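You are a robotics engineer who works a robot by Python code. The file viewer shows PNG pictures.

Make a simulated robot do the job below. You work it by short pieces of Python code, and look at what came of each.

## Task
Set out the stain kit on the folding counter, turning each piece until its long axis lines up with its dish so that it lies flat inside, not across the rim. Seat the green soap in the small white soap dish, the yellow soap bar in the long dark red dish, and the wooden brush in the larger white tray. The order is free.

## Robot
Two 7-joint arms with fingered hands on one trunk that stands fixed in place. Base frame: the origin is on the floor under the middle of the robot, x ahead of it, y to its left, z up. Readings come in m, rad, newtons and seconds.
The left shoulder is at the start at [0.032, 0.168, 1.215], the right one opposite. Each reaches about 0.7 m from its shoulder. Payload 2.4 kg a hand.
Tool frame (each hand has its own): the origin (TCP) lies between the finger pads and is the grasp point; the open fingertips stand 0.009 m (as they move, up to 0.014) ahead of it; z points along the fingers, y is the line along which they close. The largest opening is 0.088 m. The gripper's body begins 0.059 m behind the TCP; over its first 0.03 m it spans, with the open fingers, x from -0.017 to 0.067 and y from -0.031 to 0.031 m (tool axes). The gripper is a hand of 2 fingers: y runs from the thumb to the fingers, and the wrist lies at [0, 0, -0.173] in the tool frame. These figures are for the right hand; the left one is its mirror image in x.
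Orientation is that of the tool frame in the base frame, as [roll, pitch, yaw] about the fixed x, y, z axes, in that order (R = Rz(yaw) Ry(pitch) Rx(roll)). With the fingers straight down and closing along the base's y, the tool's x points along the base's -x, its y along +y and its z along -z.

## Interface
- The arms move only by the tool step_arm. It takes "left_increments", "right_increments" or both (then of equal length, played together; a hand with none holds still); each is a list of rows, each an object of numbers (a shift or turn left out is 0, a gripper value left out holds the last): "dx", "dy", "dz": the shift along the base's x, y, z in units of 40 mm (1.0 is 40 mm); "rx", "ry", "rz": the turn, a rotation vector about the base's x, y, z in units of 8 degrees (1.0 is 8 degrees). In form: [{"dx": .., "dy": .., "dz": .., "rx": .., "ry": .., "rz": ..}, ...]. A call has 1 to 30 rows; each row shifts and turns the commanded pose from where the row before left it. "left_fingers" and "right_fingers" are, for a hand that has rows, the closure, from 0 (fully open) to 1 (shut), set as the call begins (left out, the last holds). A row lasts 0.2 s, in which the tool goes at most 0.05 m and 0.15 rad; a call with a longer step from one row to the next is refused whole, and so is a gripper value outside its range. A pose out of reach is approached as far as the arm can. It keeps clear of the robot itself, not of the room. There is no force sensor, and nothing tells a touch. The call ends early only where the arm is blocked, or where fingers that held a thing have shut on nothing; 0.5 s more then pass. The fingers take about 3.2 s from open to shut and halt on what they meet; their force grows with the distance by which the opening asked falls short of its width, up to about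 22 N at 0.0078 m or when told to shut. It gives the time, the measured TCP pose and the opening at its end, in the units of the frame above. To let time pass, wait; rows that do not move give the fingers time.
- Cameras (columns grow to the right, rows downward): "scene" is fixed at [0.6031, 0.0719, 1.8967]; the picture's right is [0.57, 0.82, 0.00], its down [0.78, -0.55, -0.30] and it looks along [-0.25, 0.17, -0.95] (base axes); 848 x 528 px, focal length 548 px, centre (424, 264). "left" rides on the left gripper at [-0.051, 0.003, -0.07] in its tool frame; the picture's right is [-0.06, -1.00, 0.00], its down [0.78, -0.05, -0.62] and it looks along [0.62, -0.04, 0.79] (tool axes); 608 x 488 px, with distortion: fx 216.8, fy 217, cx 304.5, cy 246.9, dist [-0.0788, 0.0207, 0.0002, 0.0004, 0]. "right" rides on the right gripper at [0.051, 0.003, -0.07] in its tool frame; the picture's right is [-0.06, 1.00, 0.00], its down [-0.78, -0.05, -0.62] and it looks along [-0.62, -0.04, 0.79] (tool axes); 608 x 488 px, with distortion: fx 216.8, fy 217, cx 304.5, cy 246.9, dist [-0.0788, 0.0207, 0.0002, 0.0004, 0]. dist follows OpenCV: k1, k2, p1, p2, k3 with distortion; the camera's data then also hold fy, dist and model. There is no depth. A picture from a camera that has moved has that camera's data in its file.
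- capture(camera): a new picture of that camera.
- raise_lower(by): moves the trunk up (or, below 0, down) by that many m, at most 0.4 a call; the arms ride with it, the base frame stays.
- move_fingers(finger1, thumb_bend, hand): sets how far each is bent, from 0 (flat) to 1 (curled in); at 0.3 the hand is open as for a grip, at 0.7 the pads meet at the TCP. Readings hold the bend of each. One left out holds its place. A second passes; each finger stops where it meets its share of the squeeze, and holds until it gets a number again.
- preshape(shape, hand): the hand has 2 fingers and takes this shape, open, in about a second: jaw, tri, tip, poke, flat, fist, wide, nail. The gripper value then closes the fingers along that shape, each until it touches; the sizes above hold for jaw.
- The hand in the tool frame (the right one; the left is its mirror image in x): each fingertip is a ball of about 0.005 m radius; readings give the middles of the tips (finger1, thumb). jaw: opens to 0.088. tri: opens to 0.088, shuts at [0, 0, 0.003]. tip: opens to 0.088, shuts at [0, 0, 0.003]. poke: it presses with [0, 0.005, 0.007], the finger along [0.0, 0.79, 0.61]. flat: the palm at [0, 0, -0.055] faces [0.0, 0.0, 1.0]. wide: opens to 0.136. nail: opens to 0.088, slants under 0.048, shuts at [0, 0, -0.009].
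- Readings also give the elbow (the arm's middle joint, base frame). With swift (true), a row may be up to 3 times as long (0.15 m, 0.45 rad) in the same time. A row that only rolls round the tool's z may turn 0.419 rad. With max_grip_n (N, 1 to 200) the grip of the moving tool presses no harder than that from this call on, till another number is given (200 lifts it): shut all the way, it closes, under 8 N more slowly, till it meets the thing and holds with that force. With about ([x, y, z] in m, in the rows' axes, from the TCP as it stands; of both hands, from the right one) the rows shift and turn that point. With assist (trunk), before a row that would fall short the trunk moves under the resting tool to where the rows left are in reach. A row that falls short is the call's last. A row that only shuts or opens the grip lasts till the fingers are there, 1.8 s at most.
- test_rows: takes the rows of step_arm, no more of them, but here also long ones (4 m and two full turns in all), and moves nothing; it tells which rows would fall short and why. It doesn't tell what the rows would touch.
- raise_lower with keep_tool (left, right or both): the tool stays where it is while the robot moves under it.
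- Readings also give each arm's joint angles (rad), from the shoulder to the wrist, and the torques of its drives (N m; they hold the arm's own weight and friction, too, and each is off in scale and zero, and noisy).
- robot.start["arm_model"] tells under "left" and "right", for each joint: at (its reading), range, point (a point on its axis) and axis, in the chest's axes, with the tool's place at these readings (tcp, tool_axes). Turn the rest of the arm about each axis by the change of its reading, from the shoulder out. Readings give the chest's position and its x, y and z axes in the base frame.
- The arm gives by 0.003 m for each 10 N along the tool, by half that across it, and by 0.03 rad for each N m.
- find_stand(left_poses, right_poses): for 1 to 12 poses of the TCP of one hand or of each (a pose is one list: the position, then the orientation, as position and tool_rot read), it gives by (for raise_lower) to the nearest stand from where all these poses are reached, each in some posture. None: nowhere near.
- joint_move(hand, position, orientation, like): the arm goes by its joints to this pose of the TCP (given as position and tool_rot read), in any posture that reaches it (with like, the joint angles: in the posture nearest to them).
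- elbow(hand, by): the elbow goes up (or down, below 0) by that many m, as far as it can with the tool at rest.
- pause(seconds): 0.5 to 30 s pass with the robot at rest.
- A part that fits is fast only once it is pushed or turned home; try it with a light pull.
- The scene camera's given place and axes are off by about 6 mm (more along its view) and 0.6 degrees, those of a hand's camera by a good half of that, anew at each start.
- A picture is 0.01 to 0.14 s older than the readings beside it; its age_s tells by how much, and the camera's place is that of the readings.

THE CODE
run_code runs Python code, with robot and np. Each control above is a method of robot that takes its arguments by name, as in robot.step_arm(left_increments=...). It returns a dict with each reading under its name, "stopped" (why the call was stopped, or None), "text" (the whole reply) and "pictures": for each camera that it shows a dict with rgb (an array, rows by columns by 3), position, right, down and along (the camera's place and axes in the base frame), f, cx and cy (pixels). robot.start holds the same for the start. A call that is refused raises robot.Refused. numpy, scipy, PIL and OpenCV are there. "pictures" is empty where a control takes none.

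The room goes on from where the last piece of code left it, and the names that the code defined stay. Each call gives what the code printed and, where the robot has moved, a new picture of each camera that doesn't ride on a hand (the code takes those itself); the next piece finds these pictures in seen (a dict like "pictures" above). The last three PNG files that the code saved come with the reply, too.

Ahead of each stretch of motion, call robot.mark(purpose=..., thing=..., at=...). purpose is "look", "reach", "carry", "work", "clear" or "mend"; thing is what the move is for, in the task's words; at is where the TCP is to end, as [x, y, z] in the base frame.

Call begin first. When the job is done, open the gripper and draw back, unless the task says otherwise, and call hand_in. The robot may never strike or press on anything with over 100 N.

Request:
begin()

```text
The code runs in /workdir/runs/start0.
time: 0.0
left_position: [0.2367, 0.2696, 1.1452]
left_tool_rot: [3.141, -0.003, 3.141]
left_gripper_width: 0.0878
left_shape: jaw
left_bend: [0.3, 0.3]
left_fingertips: [[-0.0002, 0.0487, 0.003], [-0.0002, -0.0498, 0.003]]
left_joint angles: [0.934, 1.435, -0.349, 2.368, 1.916, -2.005, 2.525]
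left_joint torques: [3.67, 4.48, 2.62, -0.78, -0.03, 0.02, -0.03]
left_elbow: [0.0845, 0.4327, 1.2053]
right_position: [0.3572, 0.0071, 1.2114]
right_tool_rot: [-3.138, 0.0, -3.14]
right_gripper_width: 0.088
right_shape: jaw
right_bend: [0.3, 0.3]
right_fingertips: [[-0.0001, 0.0483, 0.0039], [0.0002, -0.049, 0.0032]]
right_joint angles: [1.799, 0.257, -1.166, 1.592, 1.773, -2.011, -0.155]
right_joint torques: [8.26, 0.64, 3.52, -0.64, -0.05, 0.0, 0.06]
right_elbow: [0.2928, -0.2125, 1.2734]
trunk travel left (down, up): [-0.445, 0.405]
chest position: [0.0142, 0.002, 1.2167]
chest axes: [[0.9988, -0.0003, -0.0493], [0.0002, 1.0, -0.0014], [0.0493, 0.0013, 0.9988]]
at 0 s; pictures: scene
```

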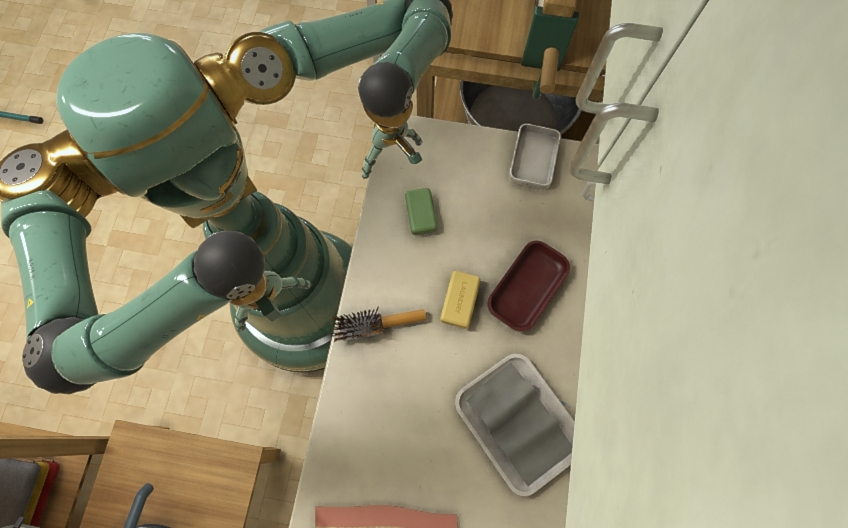

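```python
from PIL import Image
import cv2, json
print(robot.start.keys())
print(robot.start['arm_model'])
P={}
for c in ['scene','left','right']:
    r=robot.capture(camera=c)
    p=r['pictures'][c]; P[c]=p
    print(c,{k:v for k,v in p.items() if k!='rgb'})
im=Image.fromarray(P['scene']['rgb']); im.crop((300,90,630,528)).resize((990,1314),Image.LANCZOS).save('s.png')
Image.fromarray(P['left']['rgb']).resize((1216,976),Image.LANCZOS).save('l.png')
Image.fromarray(P['right']['rgb']).resize((1216,976),Image.LANCZOS).save('r.png')
```

```text
dict_keys(['stopped', 'text', 'time', 'left_position', 'left_tool_rot', 'left_gripper_width', 'left_shape', 'left_bend', 'left_fingertips', 'left_joint angles', 'left_joint torques', 'left_elbow', 'right_position', 'right_tool_rot', 'right_gripper_width', 'right_shape', 'right_bend', 'right_fingertips', 'right_joint angles', 'right_joint torques', 'right_elbow', 'trunk travel left (down, up)', 'chest position', 'chest axes', 'pictures', 'arm_model'])
{'left': {'at': [0.93393, 1.43536, -0.34872, 2.36771, 1.91637, -2.00469, 2.52584], 'range': [[-1.15192, 2.96706], [-0.40143, 2.56563], [-2.56563, 2.56563], [0.03491, 2.51327], [-2.86234, 2.86234], [-2.00713, 2.00713], [-3.00197, 3.00197]], 'point': [[0.0164, 0.1021, 0.0004], [0.0164, 0.1662, 0.0005], [0.0252, 0.2466, -0.0059], [0.0686, 0.4328, -0.0055], [0.1271, 0.3917, 0.0395], [0.2123, 0.2659, 0.1151], [0.2151, 0.266, 0.0601]], 'axis': [[0.0001, -1.0, -0.0014], [0.5924, -0.0011, 0.8057], [-0.1087, -0.991, 0.0786], [0.5478, -0.1257, -0.8271], [-0.502, 0.7415, -0.4452], [-0.8152, -0.5776, -0.0427], [-0.0509, -0.0019, 0.9987]], 'slides': [False, False, False, False, False, False, False], 'tcp': [0.2211, 0.2662, -0.0578], 'tool_axes': [[-0.9987, 0.0, -0.0509], [-0.0001, 1.0, 0.0019], [0.0509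, 0.0019, -0.9987]]}, 'right': {'at': [1.79996, 0.25709, -1.16623, 1.59157, 1.77395, -2.01062, -0.15499], 'range': [[-1.15192, 2.96706], [-0.40143, 2.56563], [-2.56563, 2.56563], [0.03491, 2.51327], [-2.86234, 2.86234], [-2.00713, 2.00713], [-3.00197, 3.00197]], 'point': [[0.0164, -0.1054, 0.0001], [0.0165, -0.1695, 0.0], [0.0928, -0.1901, 0.0181], [0.2747, -0.2139, 0.0721], [0.31, -0.149, 0.1131], [0.3299, 0.0026, 0.1866], [0.3328, 0.0027, 0.1317]], 'axis': [[0.0001, -1.0, -0.0014], [0.23, 0.0013, -0.9732], [0.9412, -0.2546, 0.2221], [-0.3088, -0.3819, 0.8711], [0.1174, 0.8936, 0.4333], [0.9867, -0.1542, 0.0506], [0.0514, 0.0011, -0.9987]], 'slides': [False, False, False, False, False, False, False], 'tcp': [0.3388, 0.0028, 0.0138], 'tool_axes': [[-0.9987, -0.0002, -0.0514], [-0.0002, 1.0, 0.0011], [0.0514, 0.0011, -0.9987]]}}
scene {'position': array([0.6031, 0.0719, 1.8967]), 'right': array([0.5738, 0.819 , 0.    ]), 'down': array([ 0.7809, -0.5472, -0.3013]), 'along': array([-0.2467,  0.1729, -0.9535]), 'f': 548.3, 'cx': 424.0, 'cy': 264.0, 'age_s': 0.059}
left {'position': array([0.2888, 0.2729, 1.2157]), 'right': array([ 0.0622, -0.9981,  0.0027]), 'down': array([-0.7839, -0.0472,  0.6191]), 'along': array([-0.6178, -0.0407, -0.7853]), 'f': 216.8, 'cx': 304.5, 'cy': 246.9, 'fy': 217.0, 'dist': array([-0.0788,  0.0207,  0.0002,  0.0004,  0.    ]), 'model': 'radial', 'age_s': 0.037}
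right {'position': array([0.306 , 0.0098, 1.2815]), 'right': array([ 0.0614,  0.9981, -0.0023]), 'down': array([ 0.7845, -0.0468,  0.6183]), 'along': array([ 0.617 , -0.0399, -0.786 ]), 'f': 216.8, 'cx': 304.5, 'cy': 246.9, 'fy': 217.0, 'dist': array([-0.0788,  0.0207,  0.0002,  0.0004,  0.    ]), 'model': 'radial', 'age_s': 0.039}
at 0 s; pictures: s.png, l.png, r.png
```

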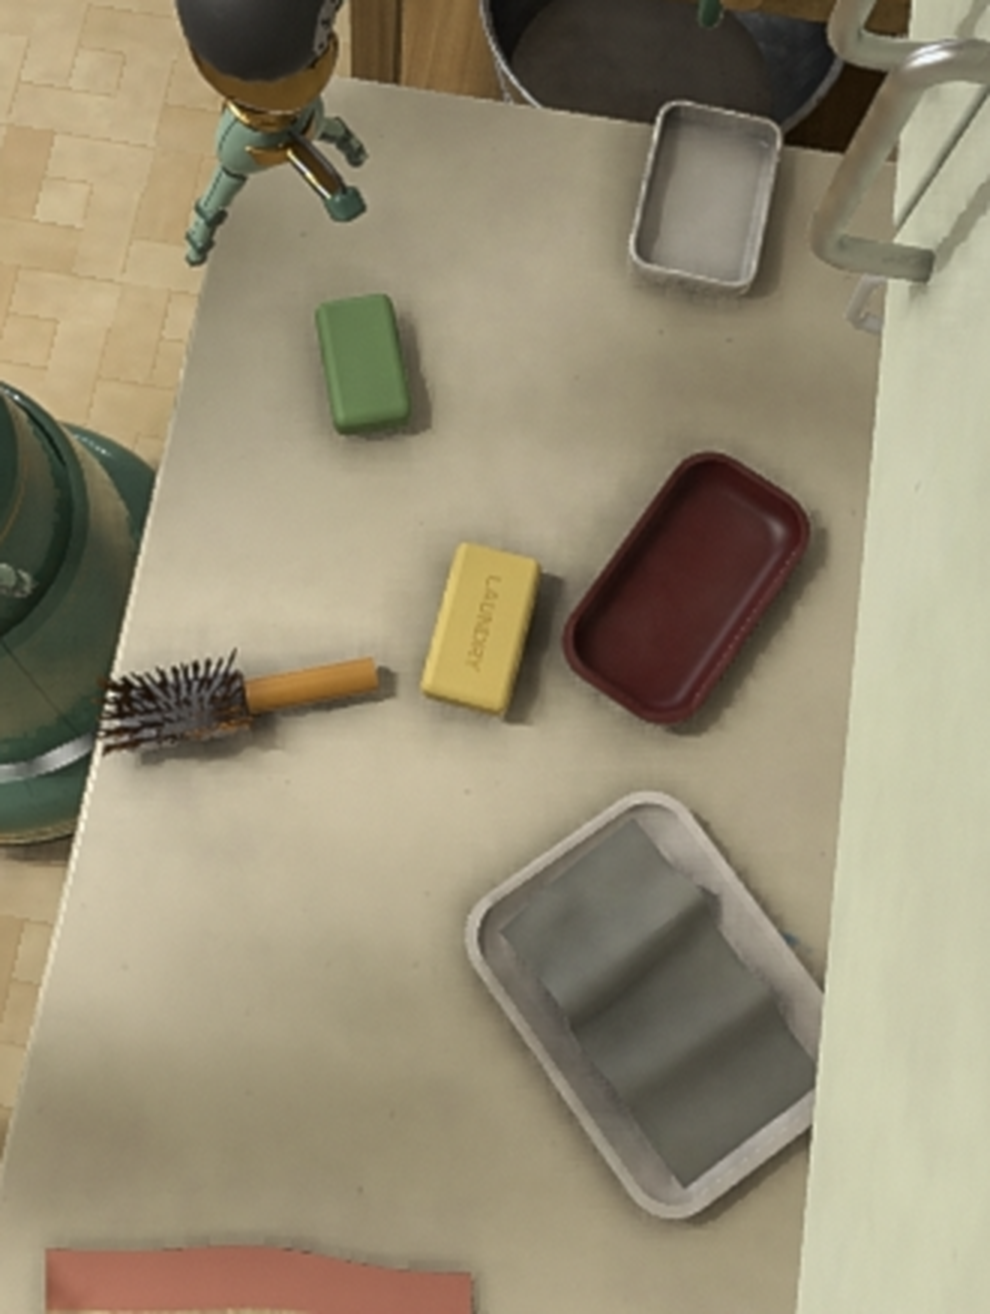

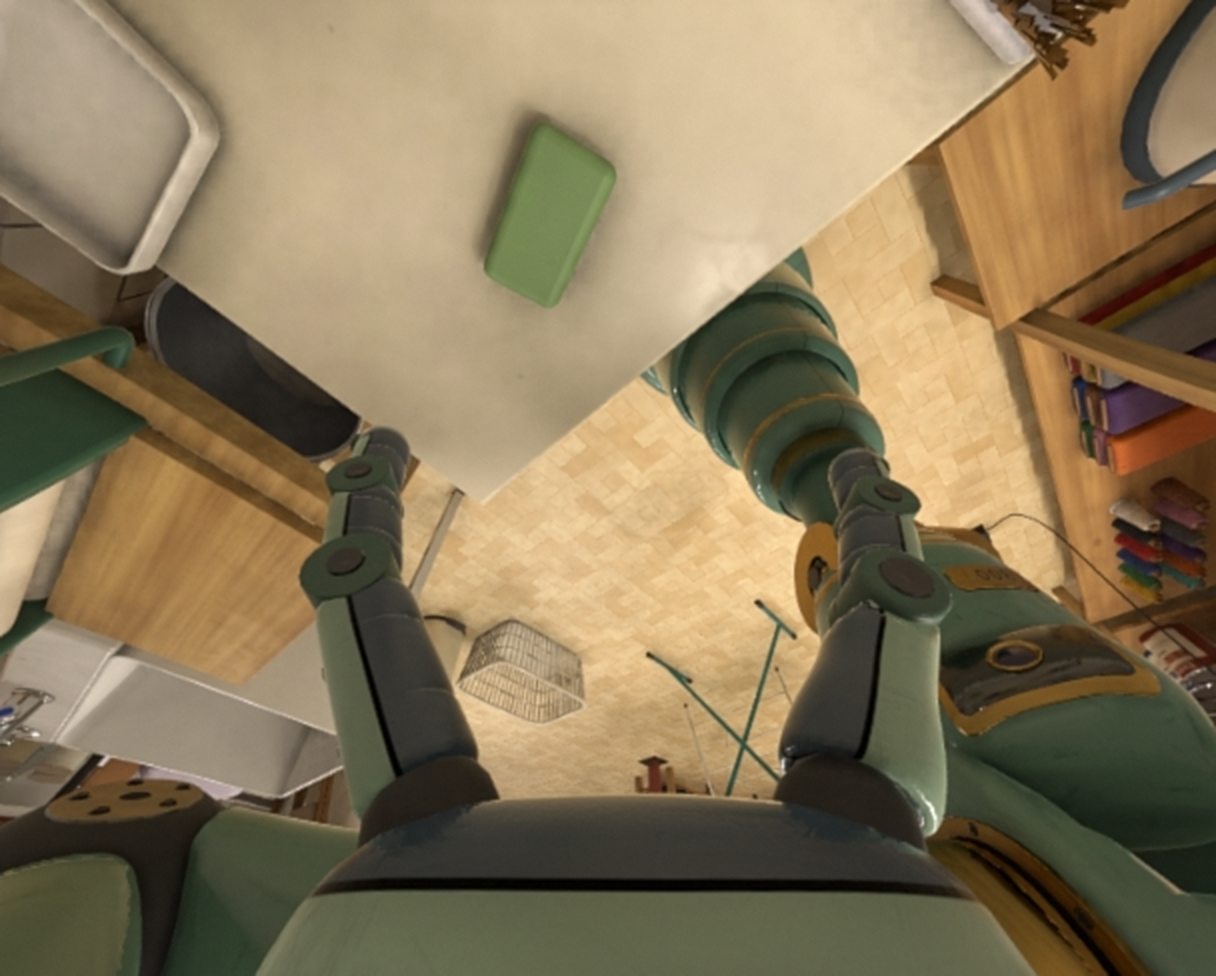

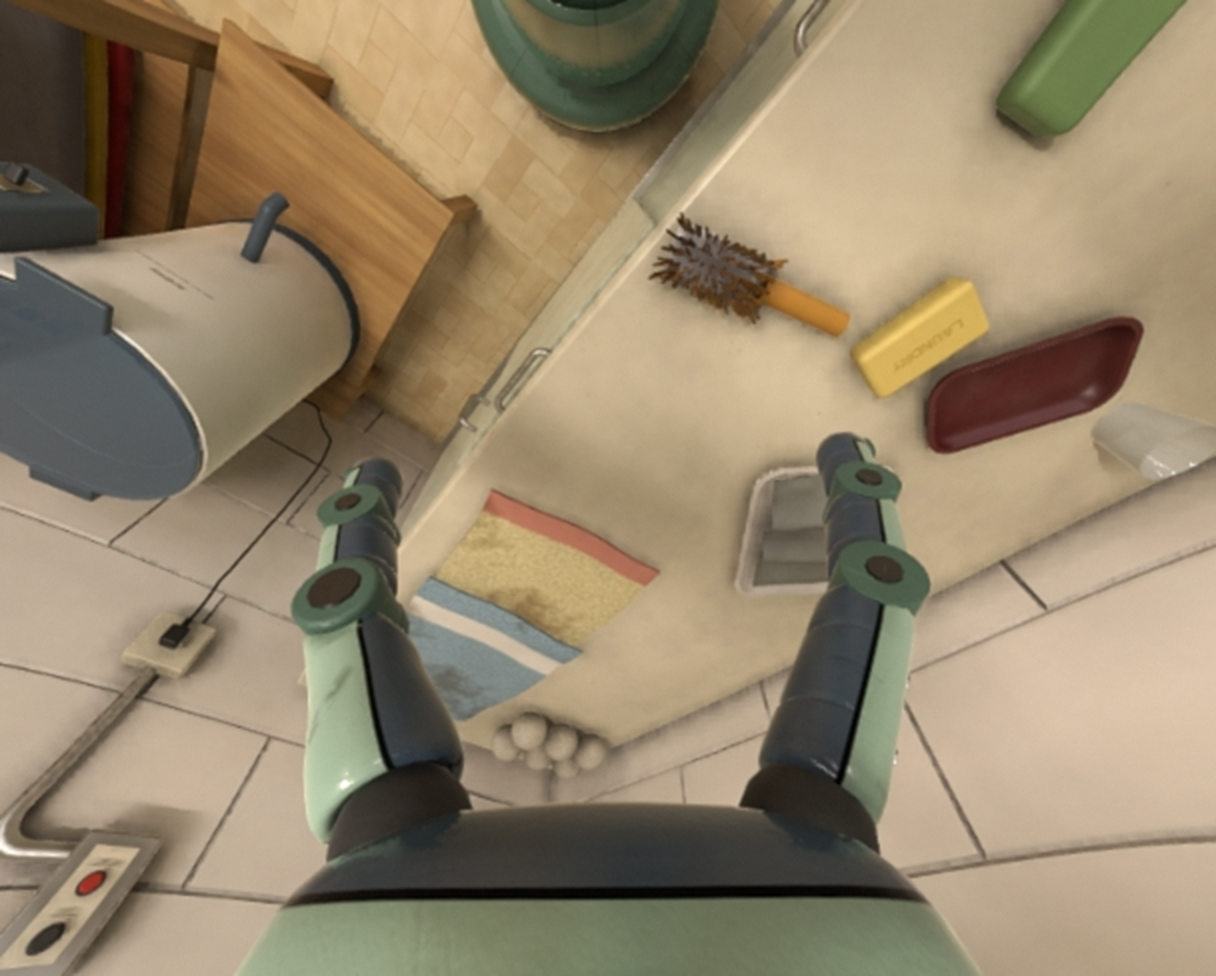

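```python
from scipy.spatial.transform import Rotation as Rot
def ray(p,u,v):
    if 'dist' in p:
        K=np.array([[p['f'],0,p['cx']],[0,p['fy'],p['cy']],[0,0,1.]])
        x,y=cv2.undistortPointsIter(np.array([[[u,v]]],float),K,np.array(p['dist']),None,None,(cv2.TERM_CRITERIA_COUNT|cv2.TERM_CRITERIA_EPS,200,1e-10))[0,0]
    else:
        x=(u-p['cx'])/p['f'];y=(v-p['cy'])/p['f']
    d=x*p['right']+y*p['down']+p['along']
    return np.array(p['position']),d/np.linalg.norm(d)
def onz(p,u,v,z):
    o,d=ray(p,u,v); return o+d*(z-o[2])/d[2]
def proj(p,X):
    X=np.atleast_2d(X)-p['position']
    x=X@p['right']/(X@p['along']);y=X@p['down']/(X@p['along'])
    if 'dist' in p:
        k1,k2,p1,p2,k3=p['dist'];r2=x*x+y*y;s=1+k1*r2+k2*r2*r2
        x,y=x*s+2*p1*x*y+p2*(r2+2*x*x),y*s+p1*(r2+2*y*y)+2*p2*x*y
        return np.c_[x*p['f']+p['cx'],y*p['fy']+p['cy']]
    return np.c_[x*p['f']+p['cx'],y*p['f']+p['cy']]
def tri(obs):
    A=np.zeros((3,3));b=np.zeros(3);R=[]
    for p,u,v in obs:
        o,d=ray(p,u,v);M=np.eye(3)-np.outer(d,d);A+=M;b+=M@o;R.append((o,M))
    X=np.linalg.solve(A,b)
    return X.round(4),[round(float(np.linalg.norm(M@(X-o))),4) for o,M in R]
from PIL import ImageDraw
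def crop(p,box,s,name,grid=10,pts=None,lines=None):
    im=Image.fromarray(p['rgb']).crop(box).resize(((box[2]-box[0])*s,(box[3]-box[1])*s),Image.BICUBIC)
    d=ImageDraw.Draw(im)
    T=lambda u,v:((u-box[0]+.5)*s,(v-box[1]+.5)*s)
    if grid:
        for u in range((box[0]//grid+1)*grid,box[2],grid):
            x=T(u,0)[0]; d.line([(x,0),(x,8)],fill=(0,0,255)); d.text((x-8,10),str(u),fill=(0,0,255))
            for v in range((box[1]//grid+1)*grid,box[3],grid):
                y=T(u,v)[1]; d.ellipse([x-1,y-1,x+1,y+1],fill=(0,0,255))
        for v in range((box[1]//grid+1)*grid,box[3],grid):
            y=T(0,v)[1]; d.line([(0,y),(8,y)],fill=(0,0,255)); d.text((10,y-5),str(v),fill=(0,0,255))
    if pts is not None:
        for u,v in proj(p,pts):
            x,y=T(u,v); d.ellipse([x-3,y-3,x+3,y+3],outline=(255,0,0))
    if lines is not None:
        for L in lines:
            d.line([T(u,v) for u,v in proj(p,L)],fill=(255,0,255))
    if name: im.save(name)
    return im
S,L,Rr=P['scene'],P['left'],P['right']
sc=lambda X,Y:(S,300+X/3-.5,90+Y/3-.5)
lc=lambda X,Y:(L,X/2-.5,Y/2-.5)
rc=lambda X,Y:(Rr,X/2-.5,Y/2-.5)
print('green centre',tri([sc(362,358),lc(552,212)]))
print('yellow centre',tri([sc(482,625),rc(928,342)]))
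print('brush handle end',tri([sc(376,675),rc(846,323)]))
print('red centre',tri([sc(686,587),rc(1035,385)]))
print('cloth corner',tri([sc(47,1250),rc(493,490)]),tri([sc(471,1274),rc(660,572)]))
print('dish corner',tri([sc(634,258),lc(125,268)]),tri([sc(634,258),lc(213,128)]))
crop(S,(390,110,580,250),7,'a.png')
crop(S,(320,230,590,360),5,'b.png')
crop(S,(440,340,590,510),7,'c.png')
```

```text
green centre (array([0.2669, 0.3002, 0.9527]), [0.0011, 0.0011])
yellow centre (array([0.4397, 0.2678, 0.9248]), [0.0038, 0.0038])
brush handle end (array([0.4259, 0.1993, 0.9105]), [0.0038, 0.0038])
red centre (array([0.4884, 0.3883, 0.9193]), [0.0075, 0.0075])
cloth corner (array([ 0.5889, -0.1392,  0.9026]), [0.0006, 0.0006]) (array([0.7338, 0.0468, 0.9032]), [0.0006, 0.0006])
dish corner (array([0.2852, 0.4659, 1.0121]), [0.0409, 0.0409]) (array([0.2968, 0.4969, 0.9112]), [0.0009, 0.0009])
at 0 s; pictures: a.png, b.png, c.png
```

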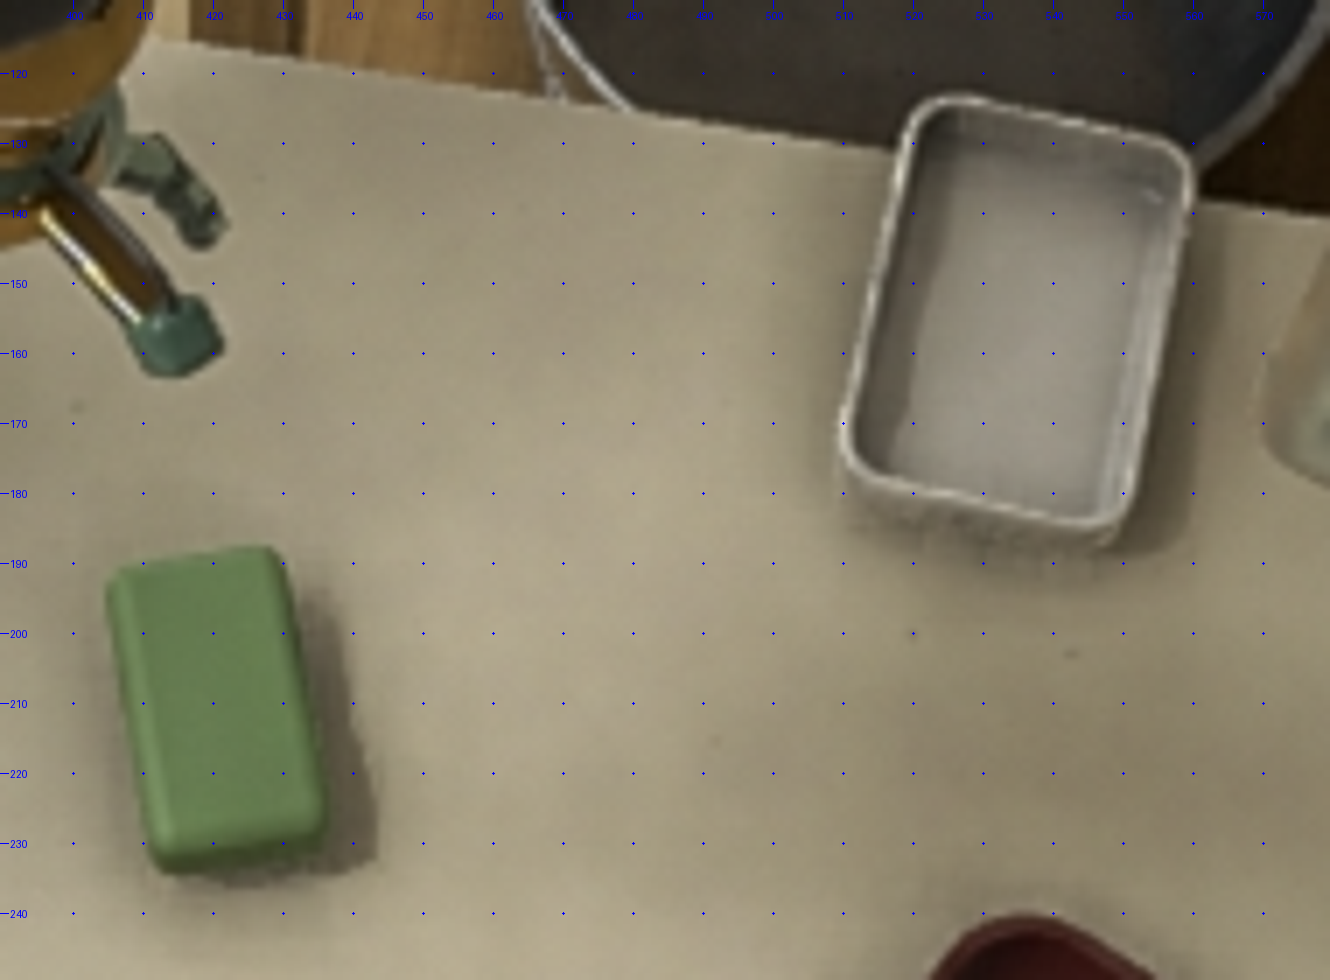

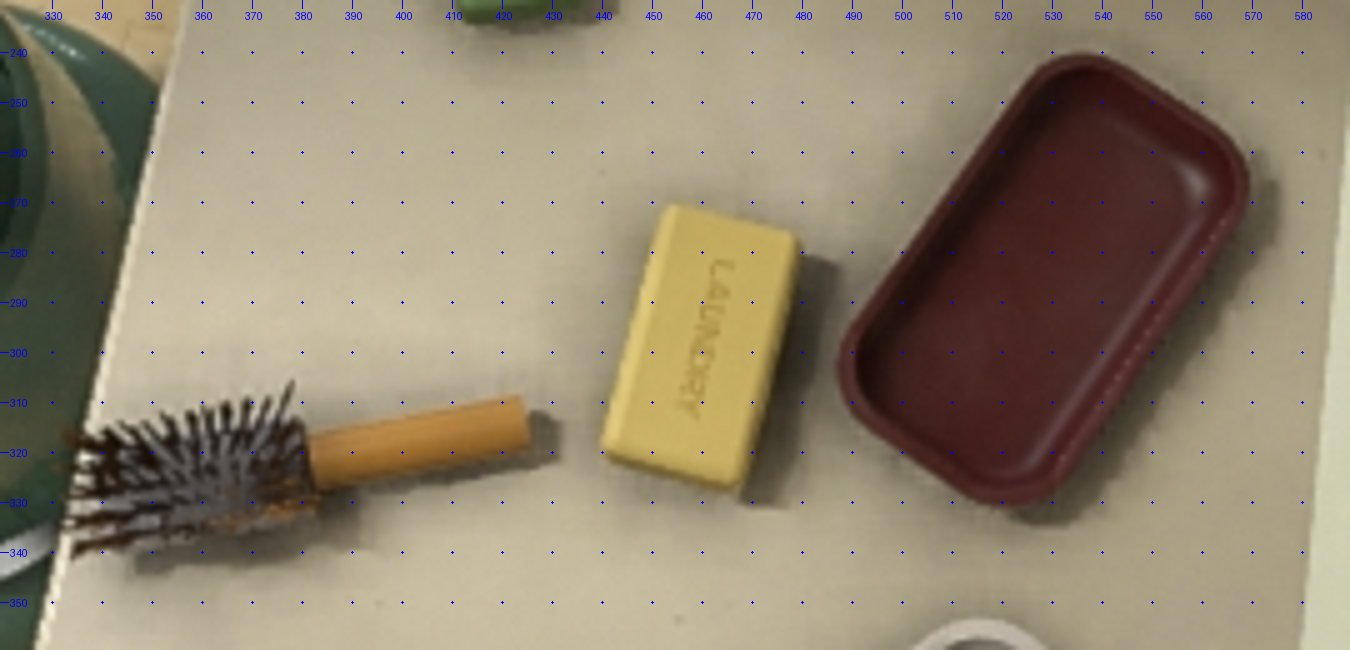

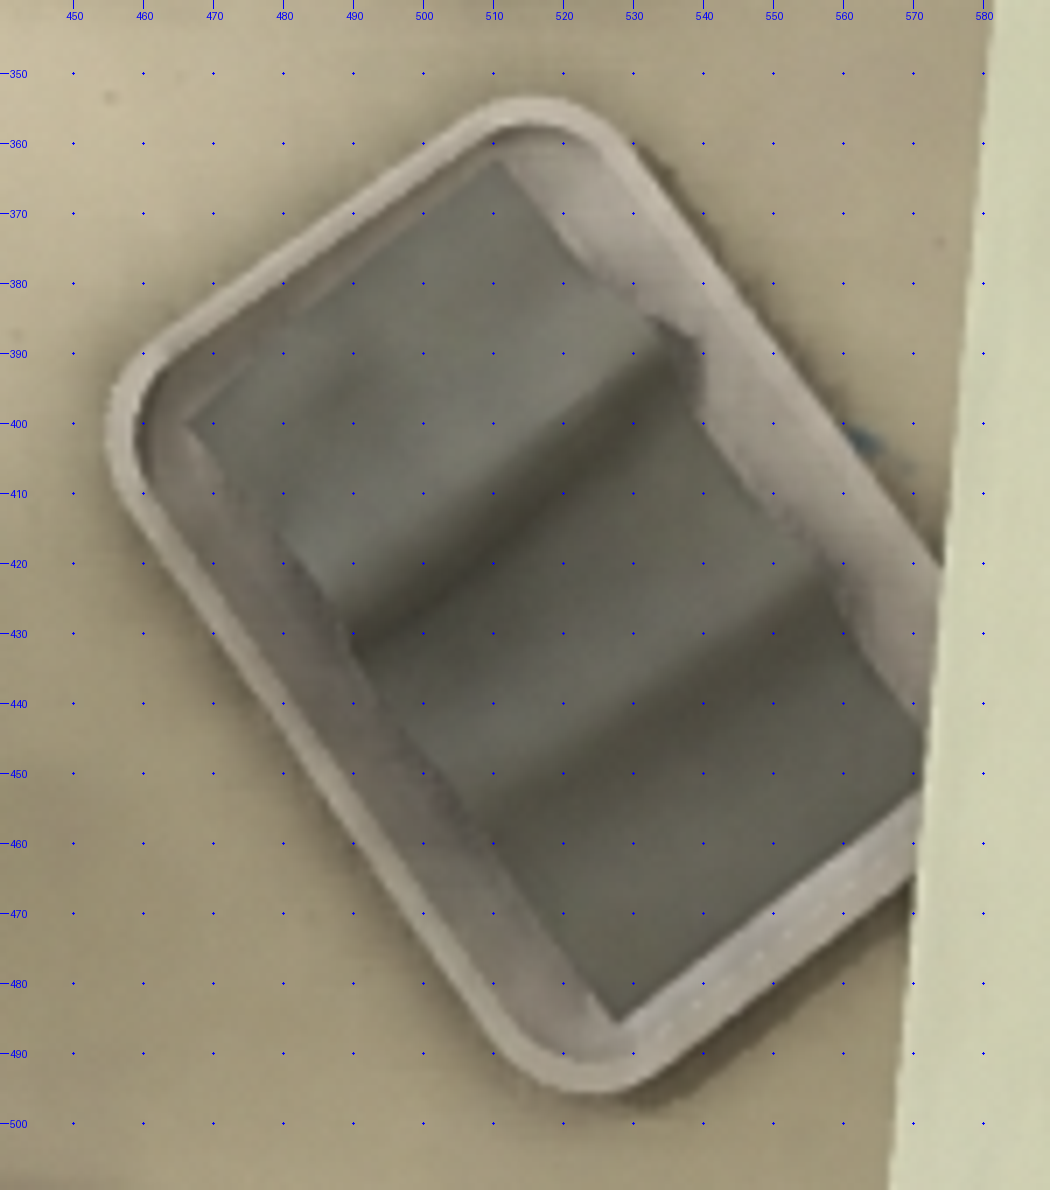

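```python
crop(Rr,(310,90,608,250),5,'a.png')
crop(L,(220,40,330,170),8,'b.png')
crop(L,(0,0,140,160),7,'c.png')
```

```text
at 0 s; pictures: a.png, b.png, c.png
```

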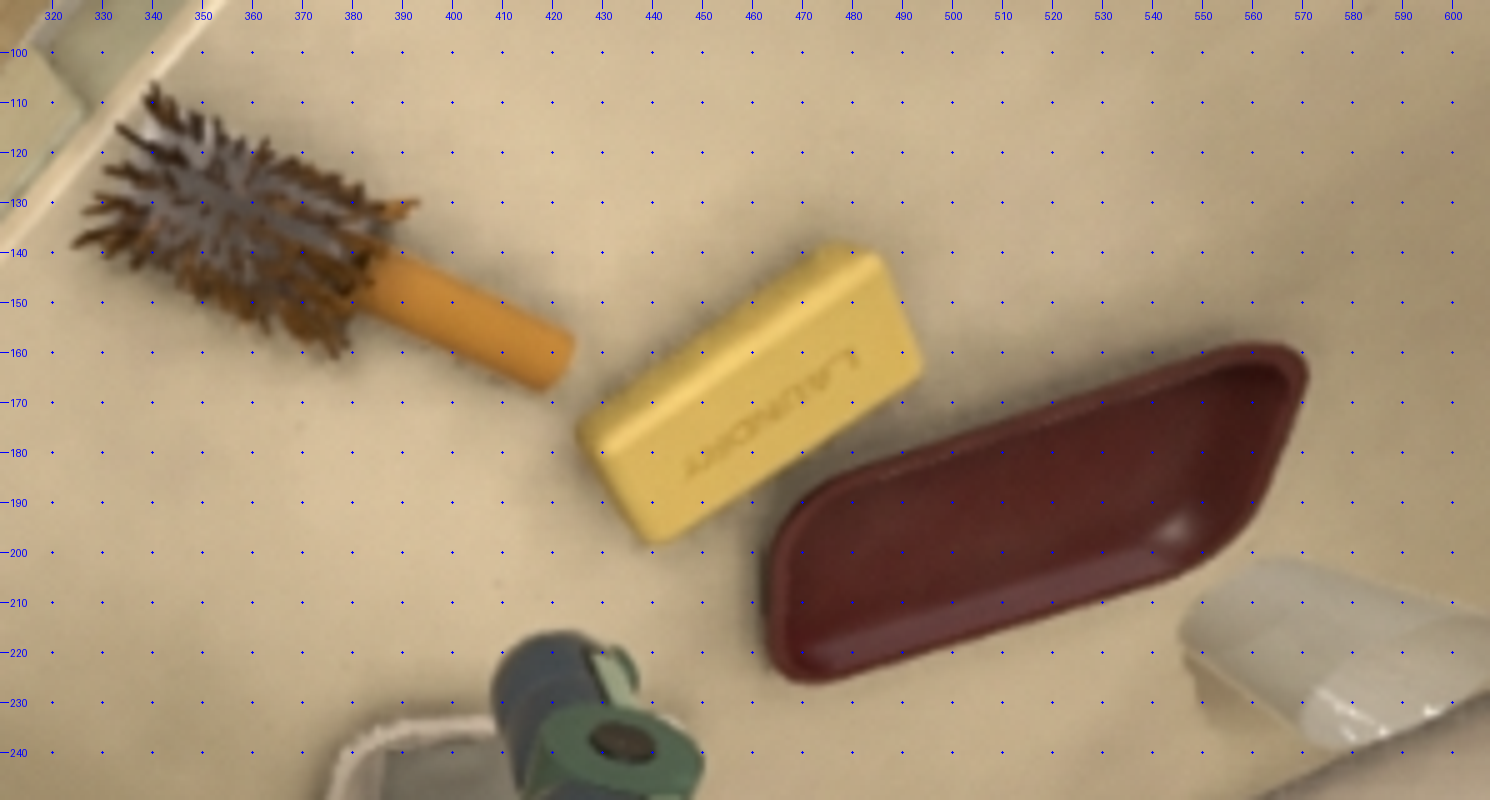

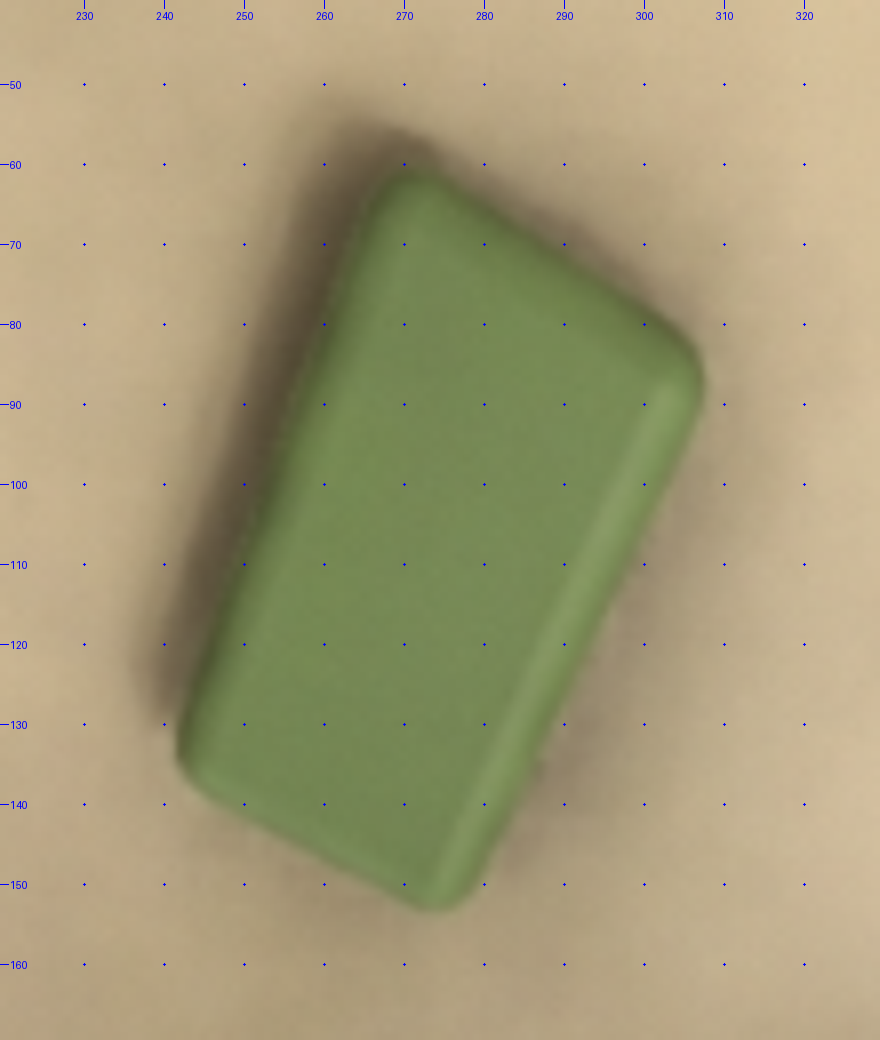

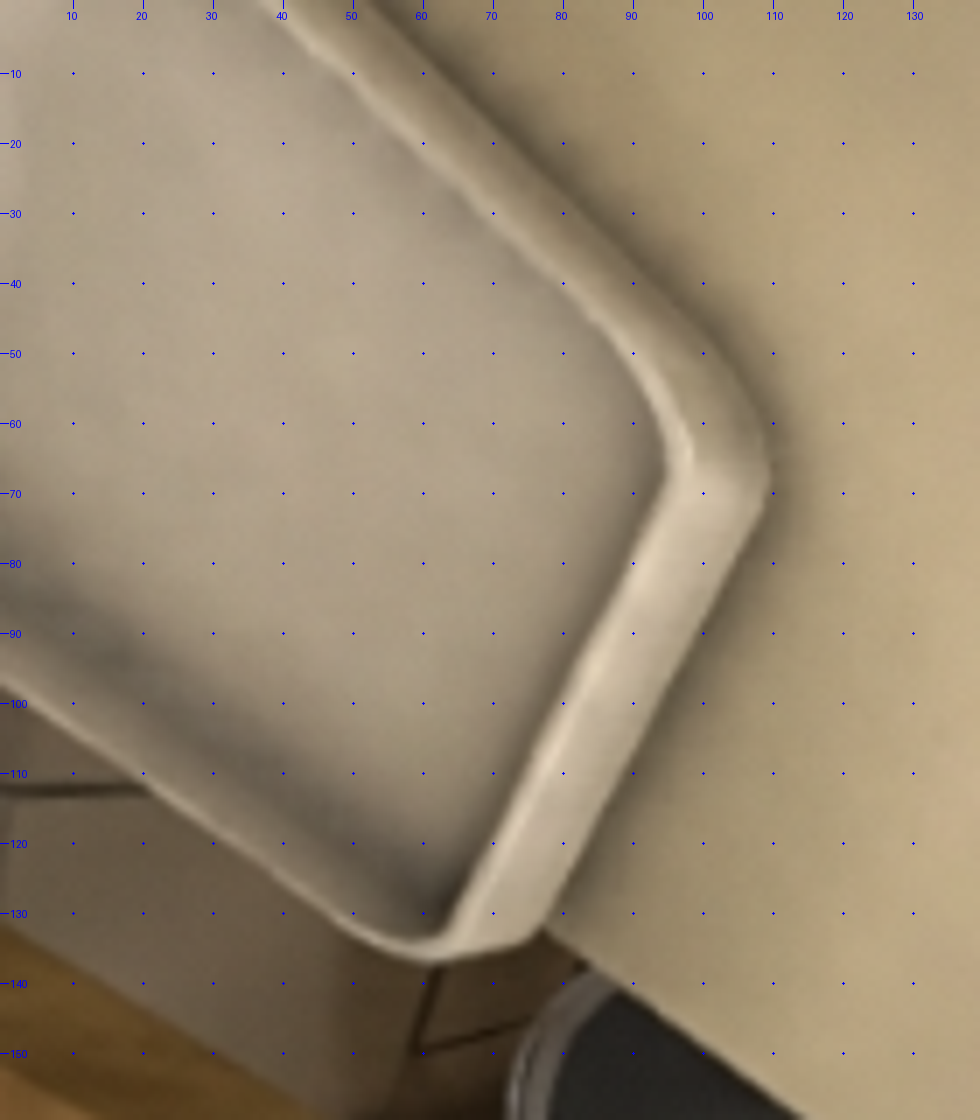

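```python
def ortho(p,z,xr,yr,ppm,name,grid=0.05,lines=None):
    # picture: up = +x, left = +y
    xs=np.arange(xr[1],xr[0],-1/ppm);ys=np.arange(yr[1],yr[0],-1/ppm)
    Y,X=np.meshgrid(ys,xs)
    W=np.c_[X.ravel(),Y.ravel(),np.full(X.size,z)]
    uv=proj(p,W).astype(np.float32)
    front=((W-p['position'])@p['along'])
    rel=W-p['position']; ang=front/np.linalg.norm(rel,axis=1)
    uv[ang<0.42]=-10
    im=cv2.remap(p['rgb'],uv[:,0].reshape(X.shape),uv[:,1].reshape(X.shape),cv2.INTER_CUBIC)
    im=Image.fromarray(im);d=ImageDraw.Draw(im)
    T=lambda x,y:((yr[1]-y)*ppm,(xr[1]-x)*ppm)
    for x in np.arange(np.ceil(xr[0]/grid)*grid,xr[1],grid):
        d.text((2,T(x,0)[1]-5),'%.2f'%x,fill=(0,0,255))
        for y in np.arange(np.ceil(yr[0]/grid)*grid,yr[1],grid):
            a,b=T(x,y); d.line([(a-4,b),(a+4,b)],fill=(0,0,255));d.line([(a,b-4),(a,b+4)],fill=(0,0,255))
    for y in np.arange(np.ceil(yr[0]/grid)*grid,yr[1],grid):
        d.text((T(0,y)[0]-10,2),'%.2f'%y,fill=(0,0,255))
    if lines is not None:
        for Ln in lines: d.line([T(q[0],q[1]) for q in Ln],fill=(255,0,255))
    if name: im.save(name)
    return im
ortho(S,0.925,(0.1,0.85),(-0.05,0.7),1500,'a.png')
ortho(Rr,0.925,(0.1,0.85),(-0.05,0.7),1500,'b.png')
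ortho(L,0.925,(0.1,0.85),(-0.05,0.7),1500,'c.png')
```

```text
at 0 s; pictures: a.png, b.png, c.png
```

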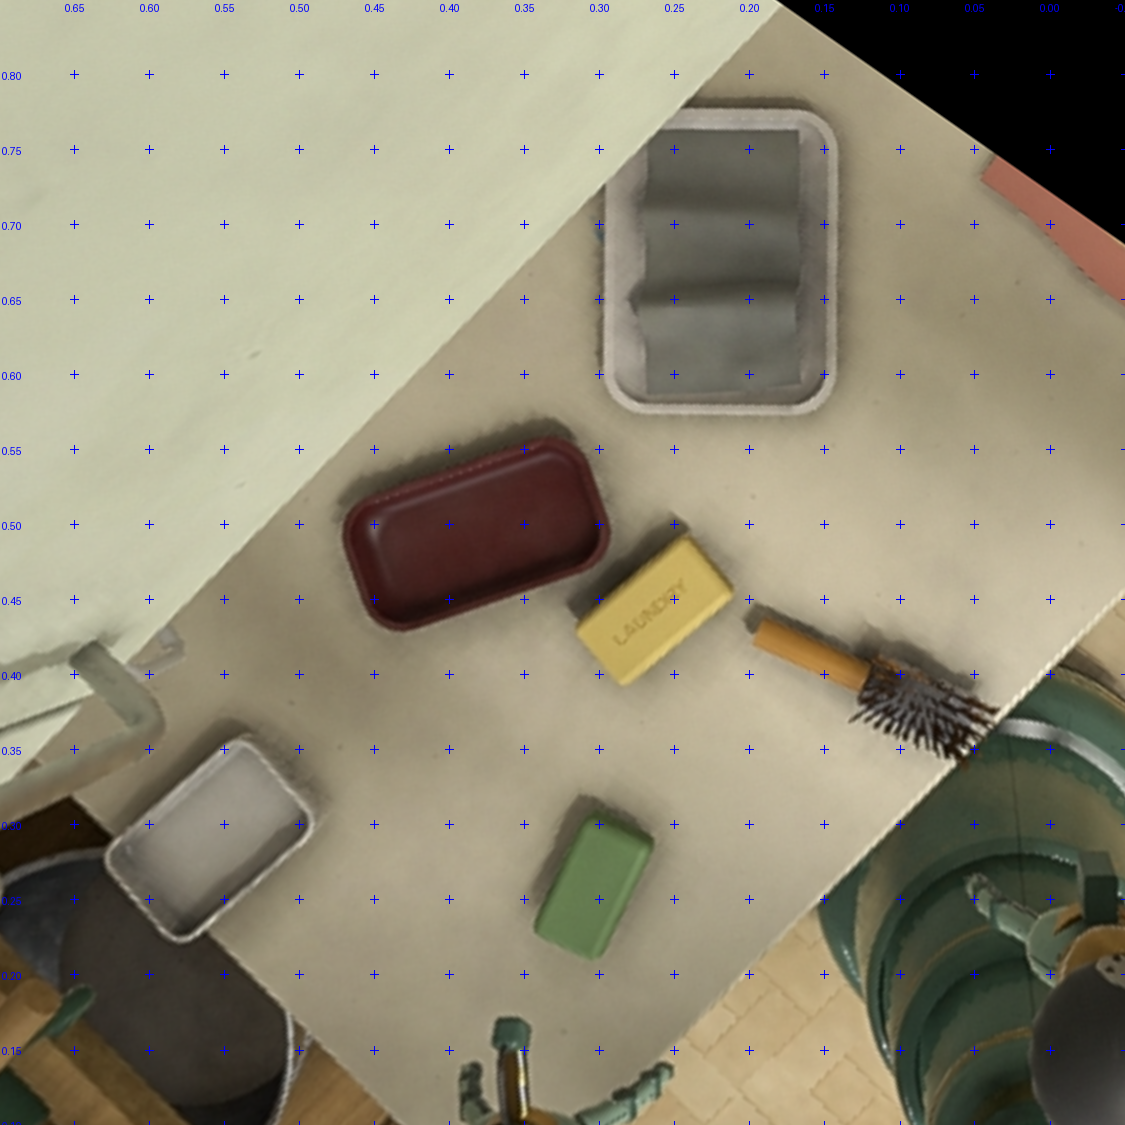

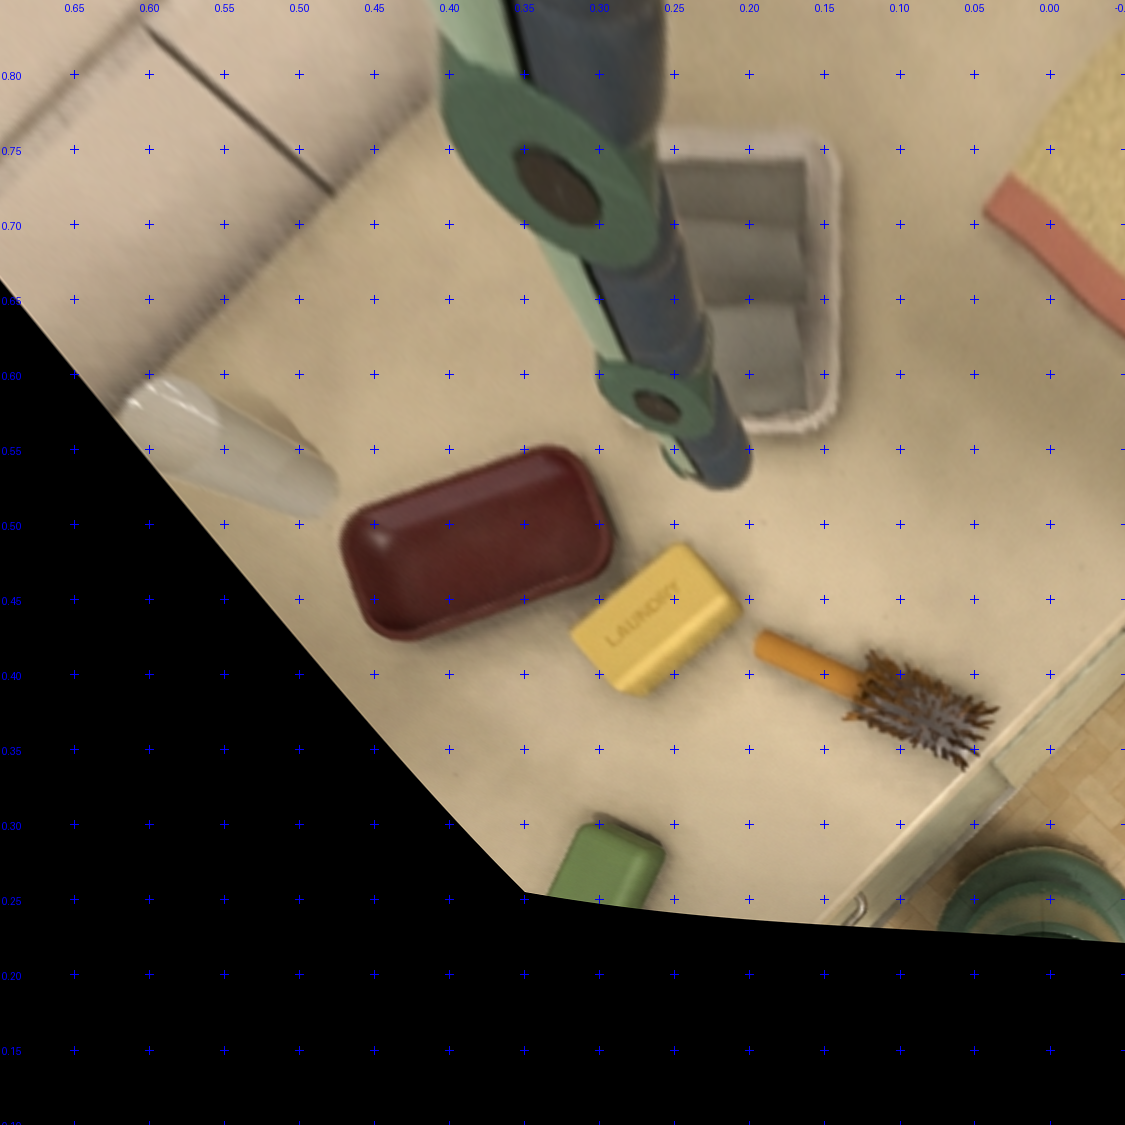

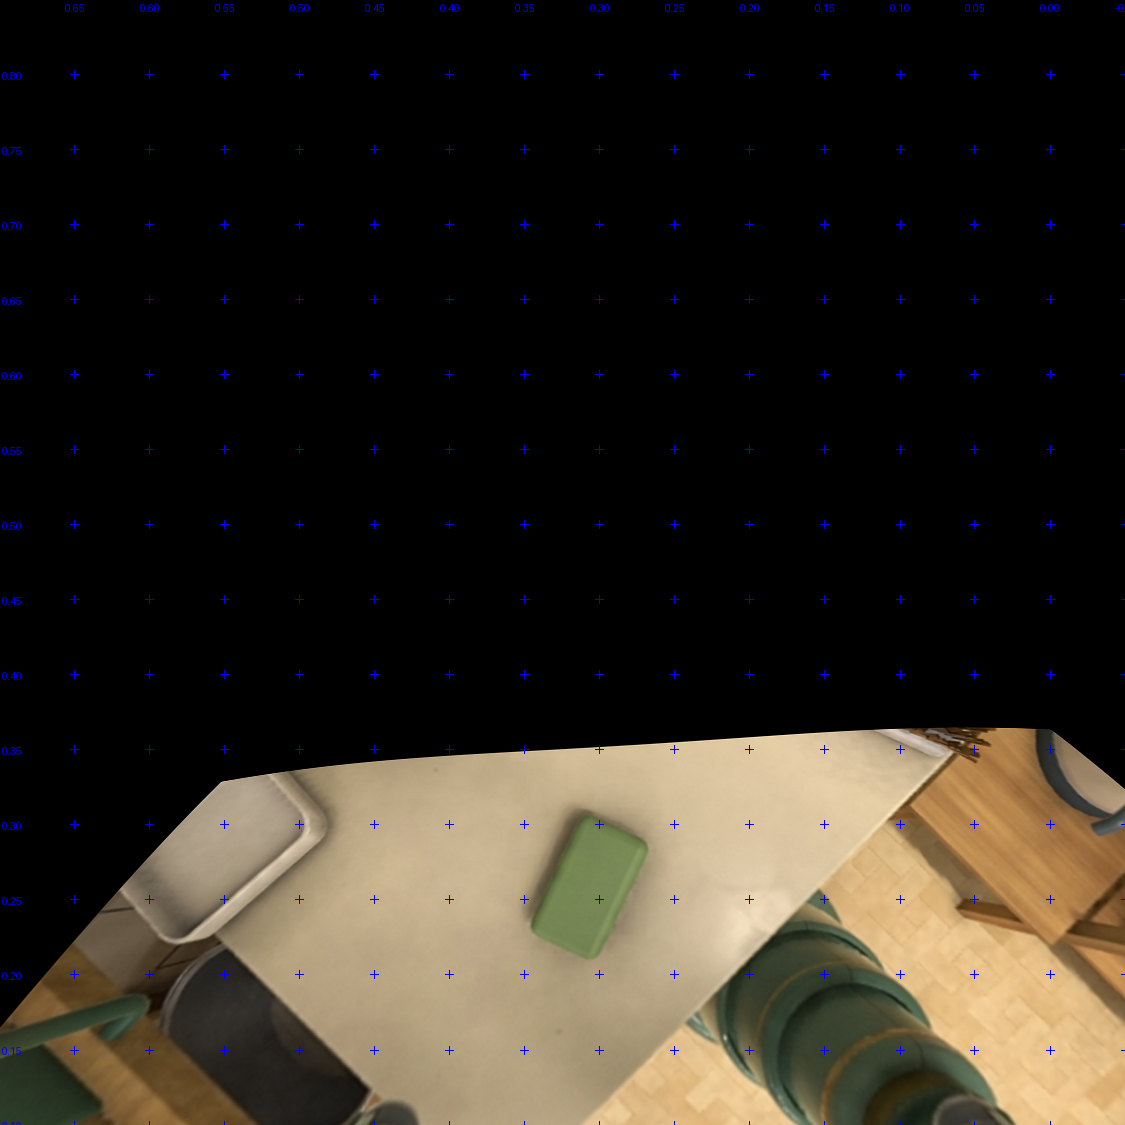

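```python
crop(L,(450,0,590,60),9,'a.png')
crop(S,(322,295,442,355),11,'b.png')
crop(S,(550,10,680,220),6,'c.png')
def Rdown(yaw_deg,tilt=0,tiltdir=0):
    # yaw 0: tool x=-X, y=+Y, z=-Z ; tilt: fingers lean toward the heading tiltdir
    R=Rot.from_euler('z',yaw_deg,degrees=True)*Rot.from_matrix(np.diag([-1,1,-1.]))
    a=np.radians(tiltdir); ax=np.array([np.sin(a),-np.cos(a),0])
    return Rot.from_rotvec(ax*np.radians(tilt))*R
def pose(p,R): return [float(x) for x in list(p)+list(R.as_euler('xyz'))]
print(Rdown(0,30,0).as_matrix())
for h in ['left','right']:
  for t in [0,15,30,45]:
    for p in [(0.66,0.22,0.93),(0.69,0.22,0.93)]:
        r=robot.find_stand(**{h+'_poses':[pose(p,Rdown(0,t,0))]})
        print(h,t,p,r['text'])
```

```text
[[-0.8660254  0.         0.5      ]
 [ 0.         1.         0.       ]
 [-0.5        0.        -0.8660254]]
left 0 (0.66, 0.22, 0.93) by: None
left 0 (0.69, 0.22, 0.93) by: None
left 15 (0.66, 0.22, 0.93) by: None
left 15 (0.69, 0.22, 0.93) by: None
left 30 (0.66, 0.22, 0.93) by: None
left 30 (0.69, 0.22, 0.93) by: None
left 45 (0.66, 0.22, 0.93) by: -0.2
left 45 (0.69, 0.22, 0.93) by: None
right 0 (0.66, 0.22, 0.93) by: None
right 0 (0.69, 0.22, 0.93) by: None
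right 15 (0.66, 0.22, 0.93) by: None
right 15 (0.69, 0.22, 0.93) by: None
right 30 (0.66, 0.22, 0.93) by: None
right 30 (0.69, 0.22, 0.93) by: None
right 45 (0.66, 0.22, 0.93) by: None
right 45 (0.69, 0.22, 0.93) by: None
at 0 s; pictures: scene, a.png, b.png, c.png
```

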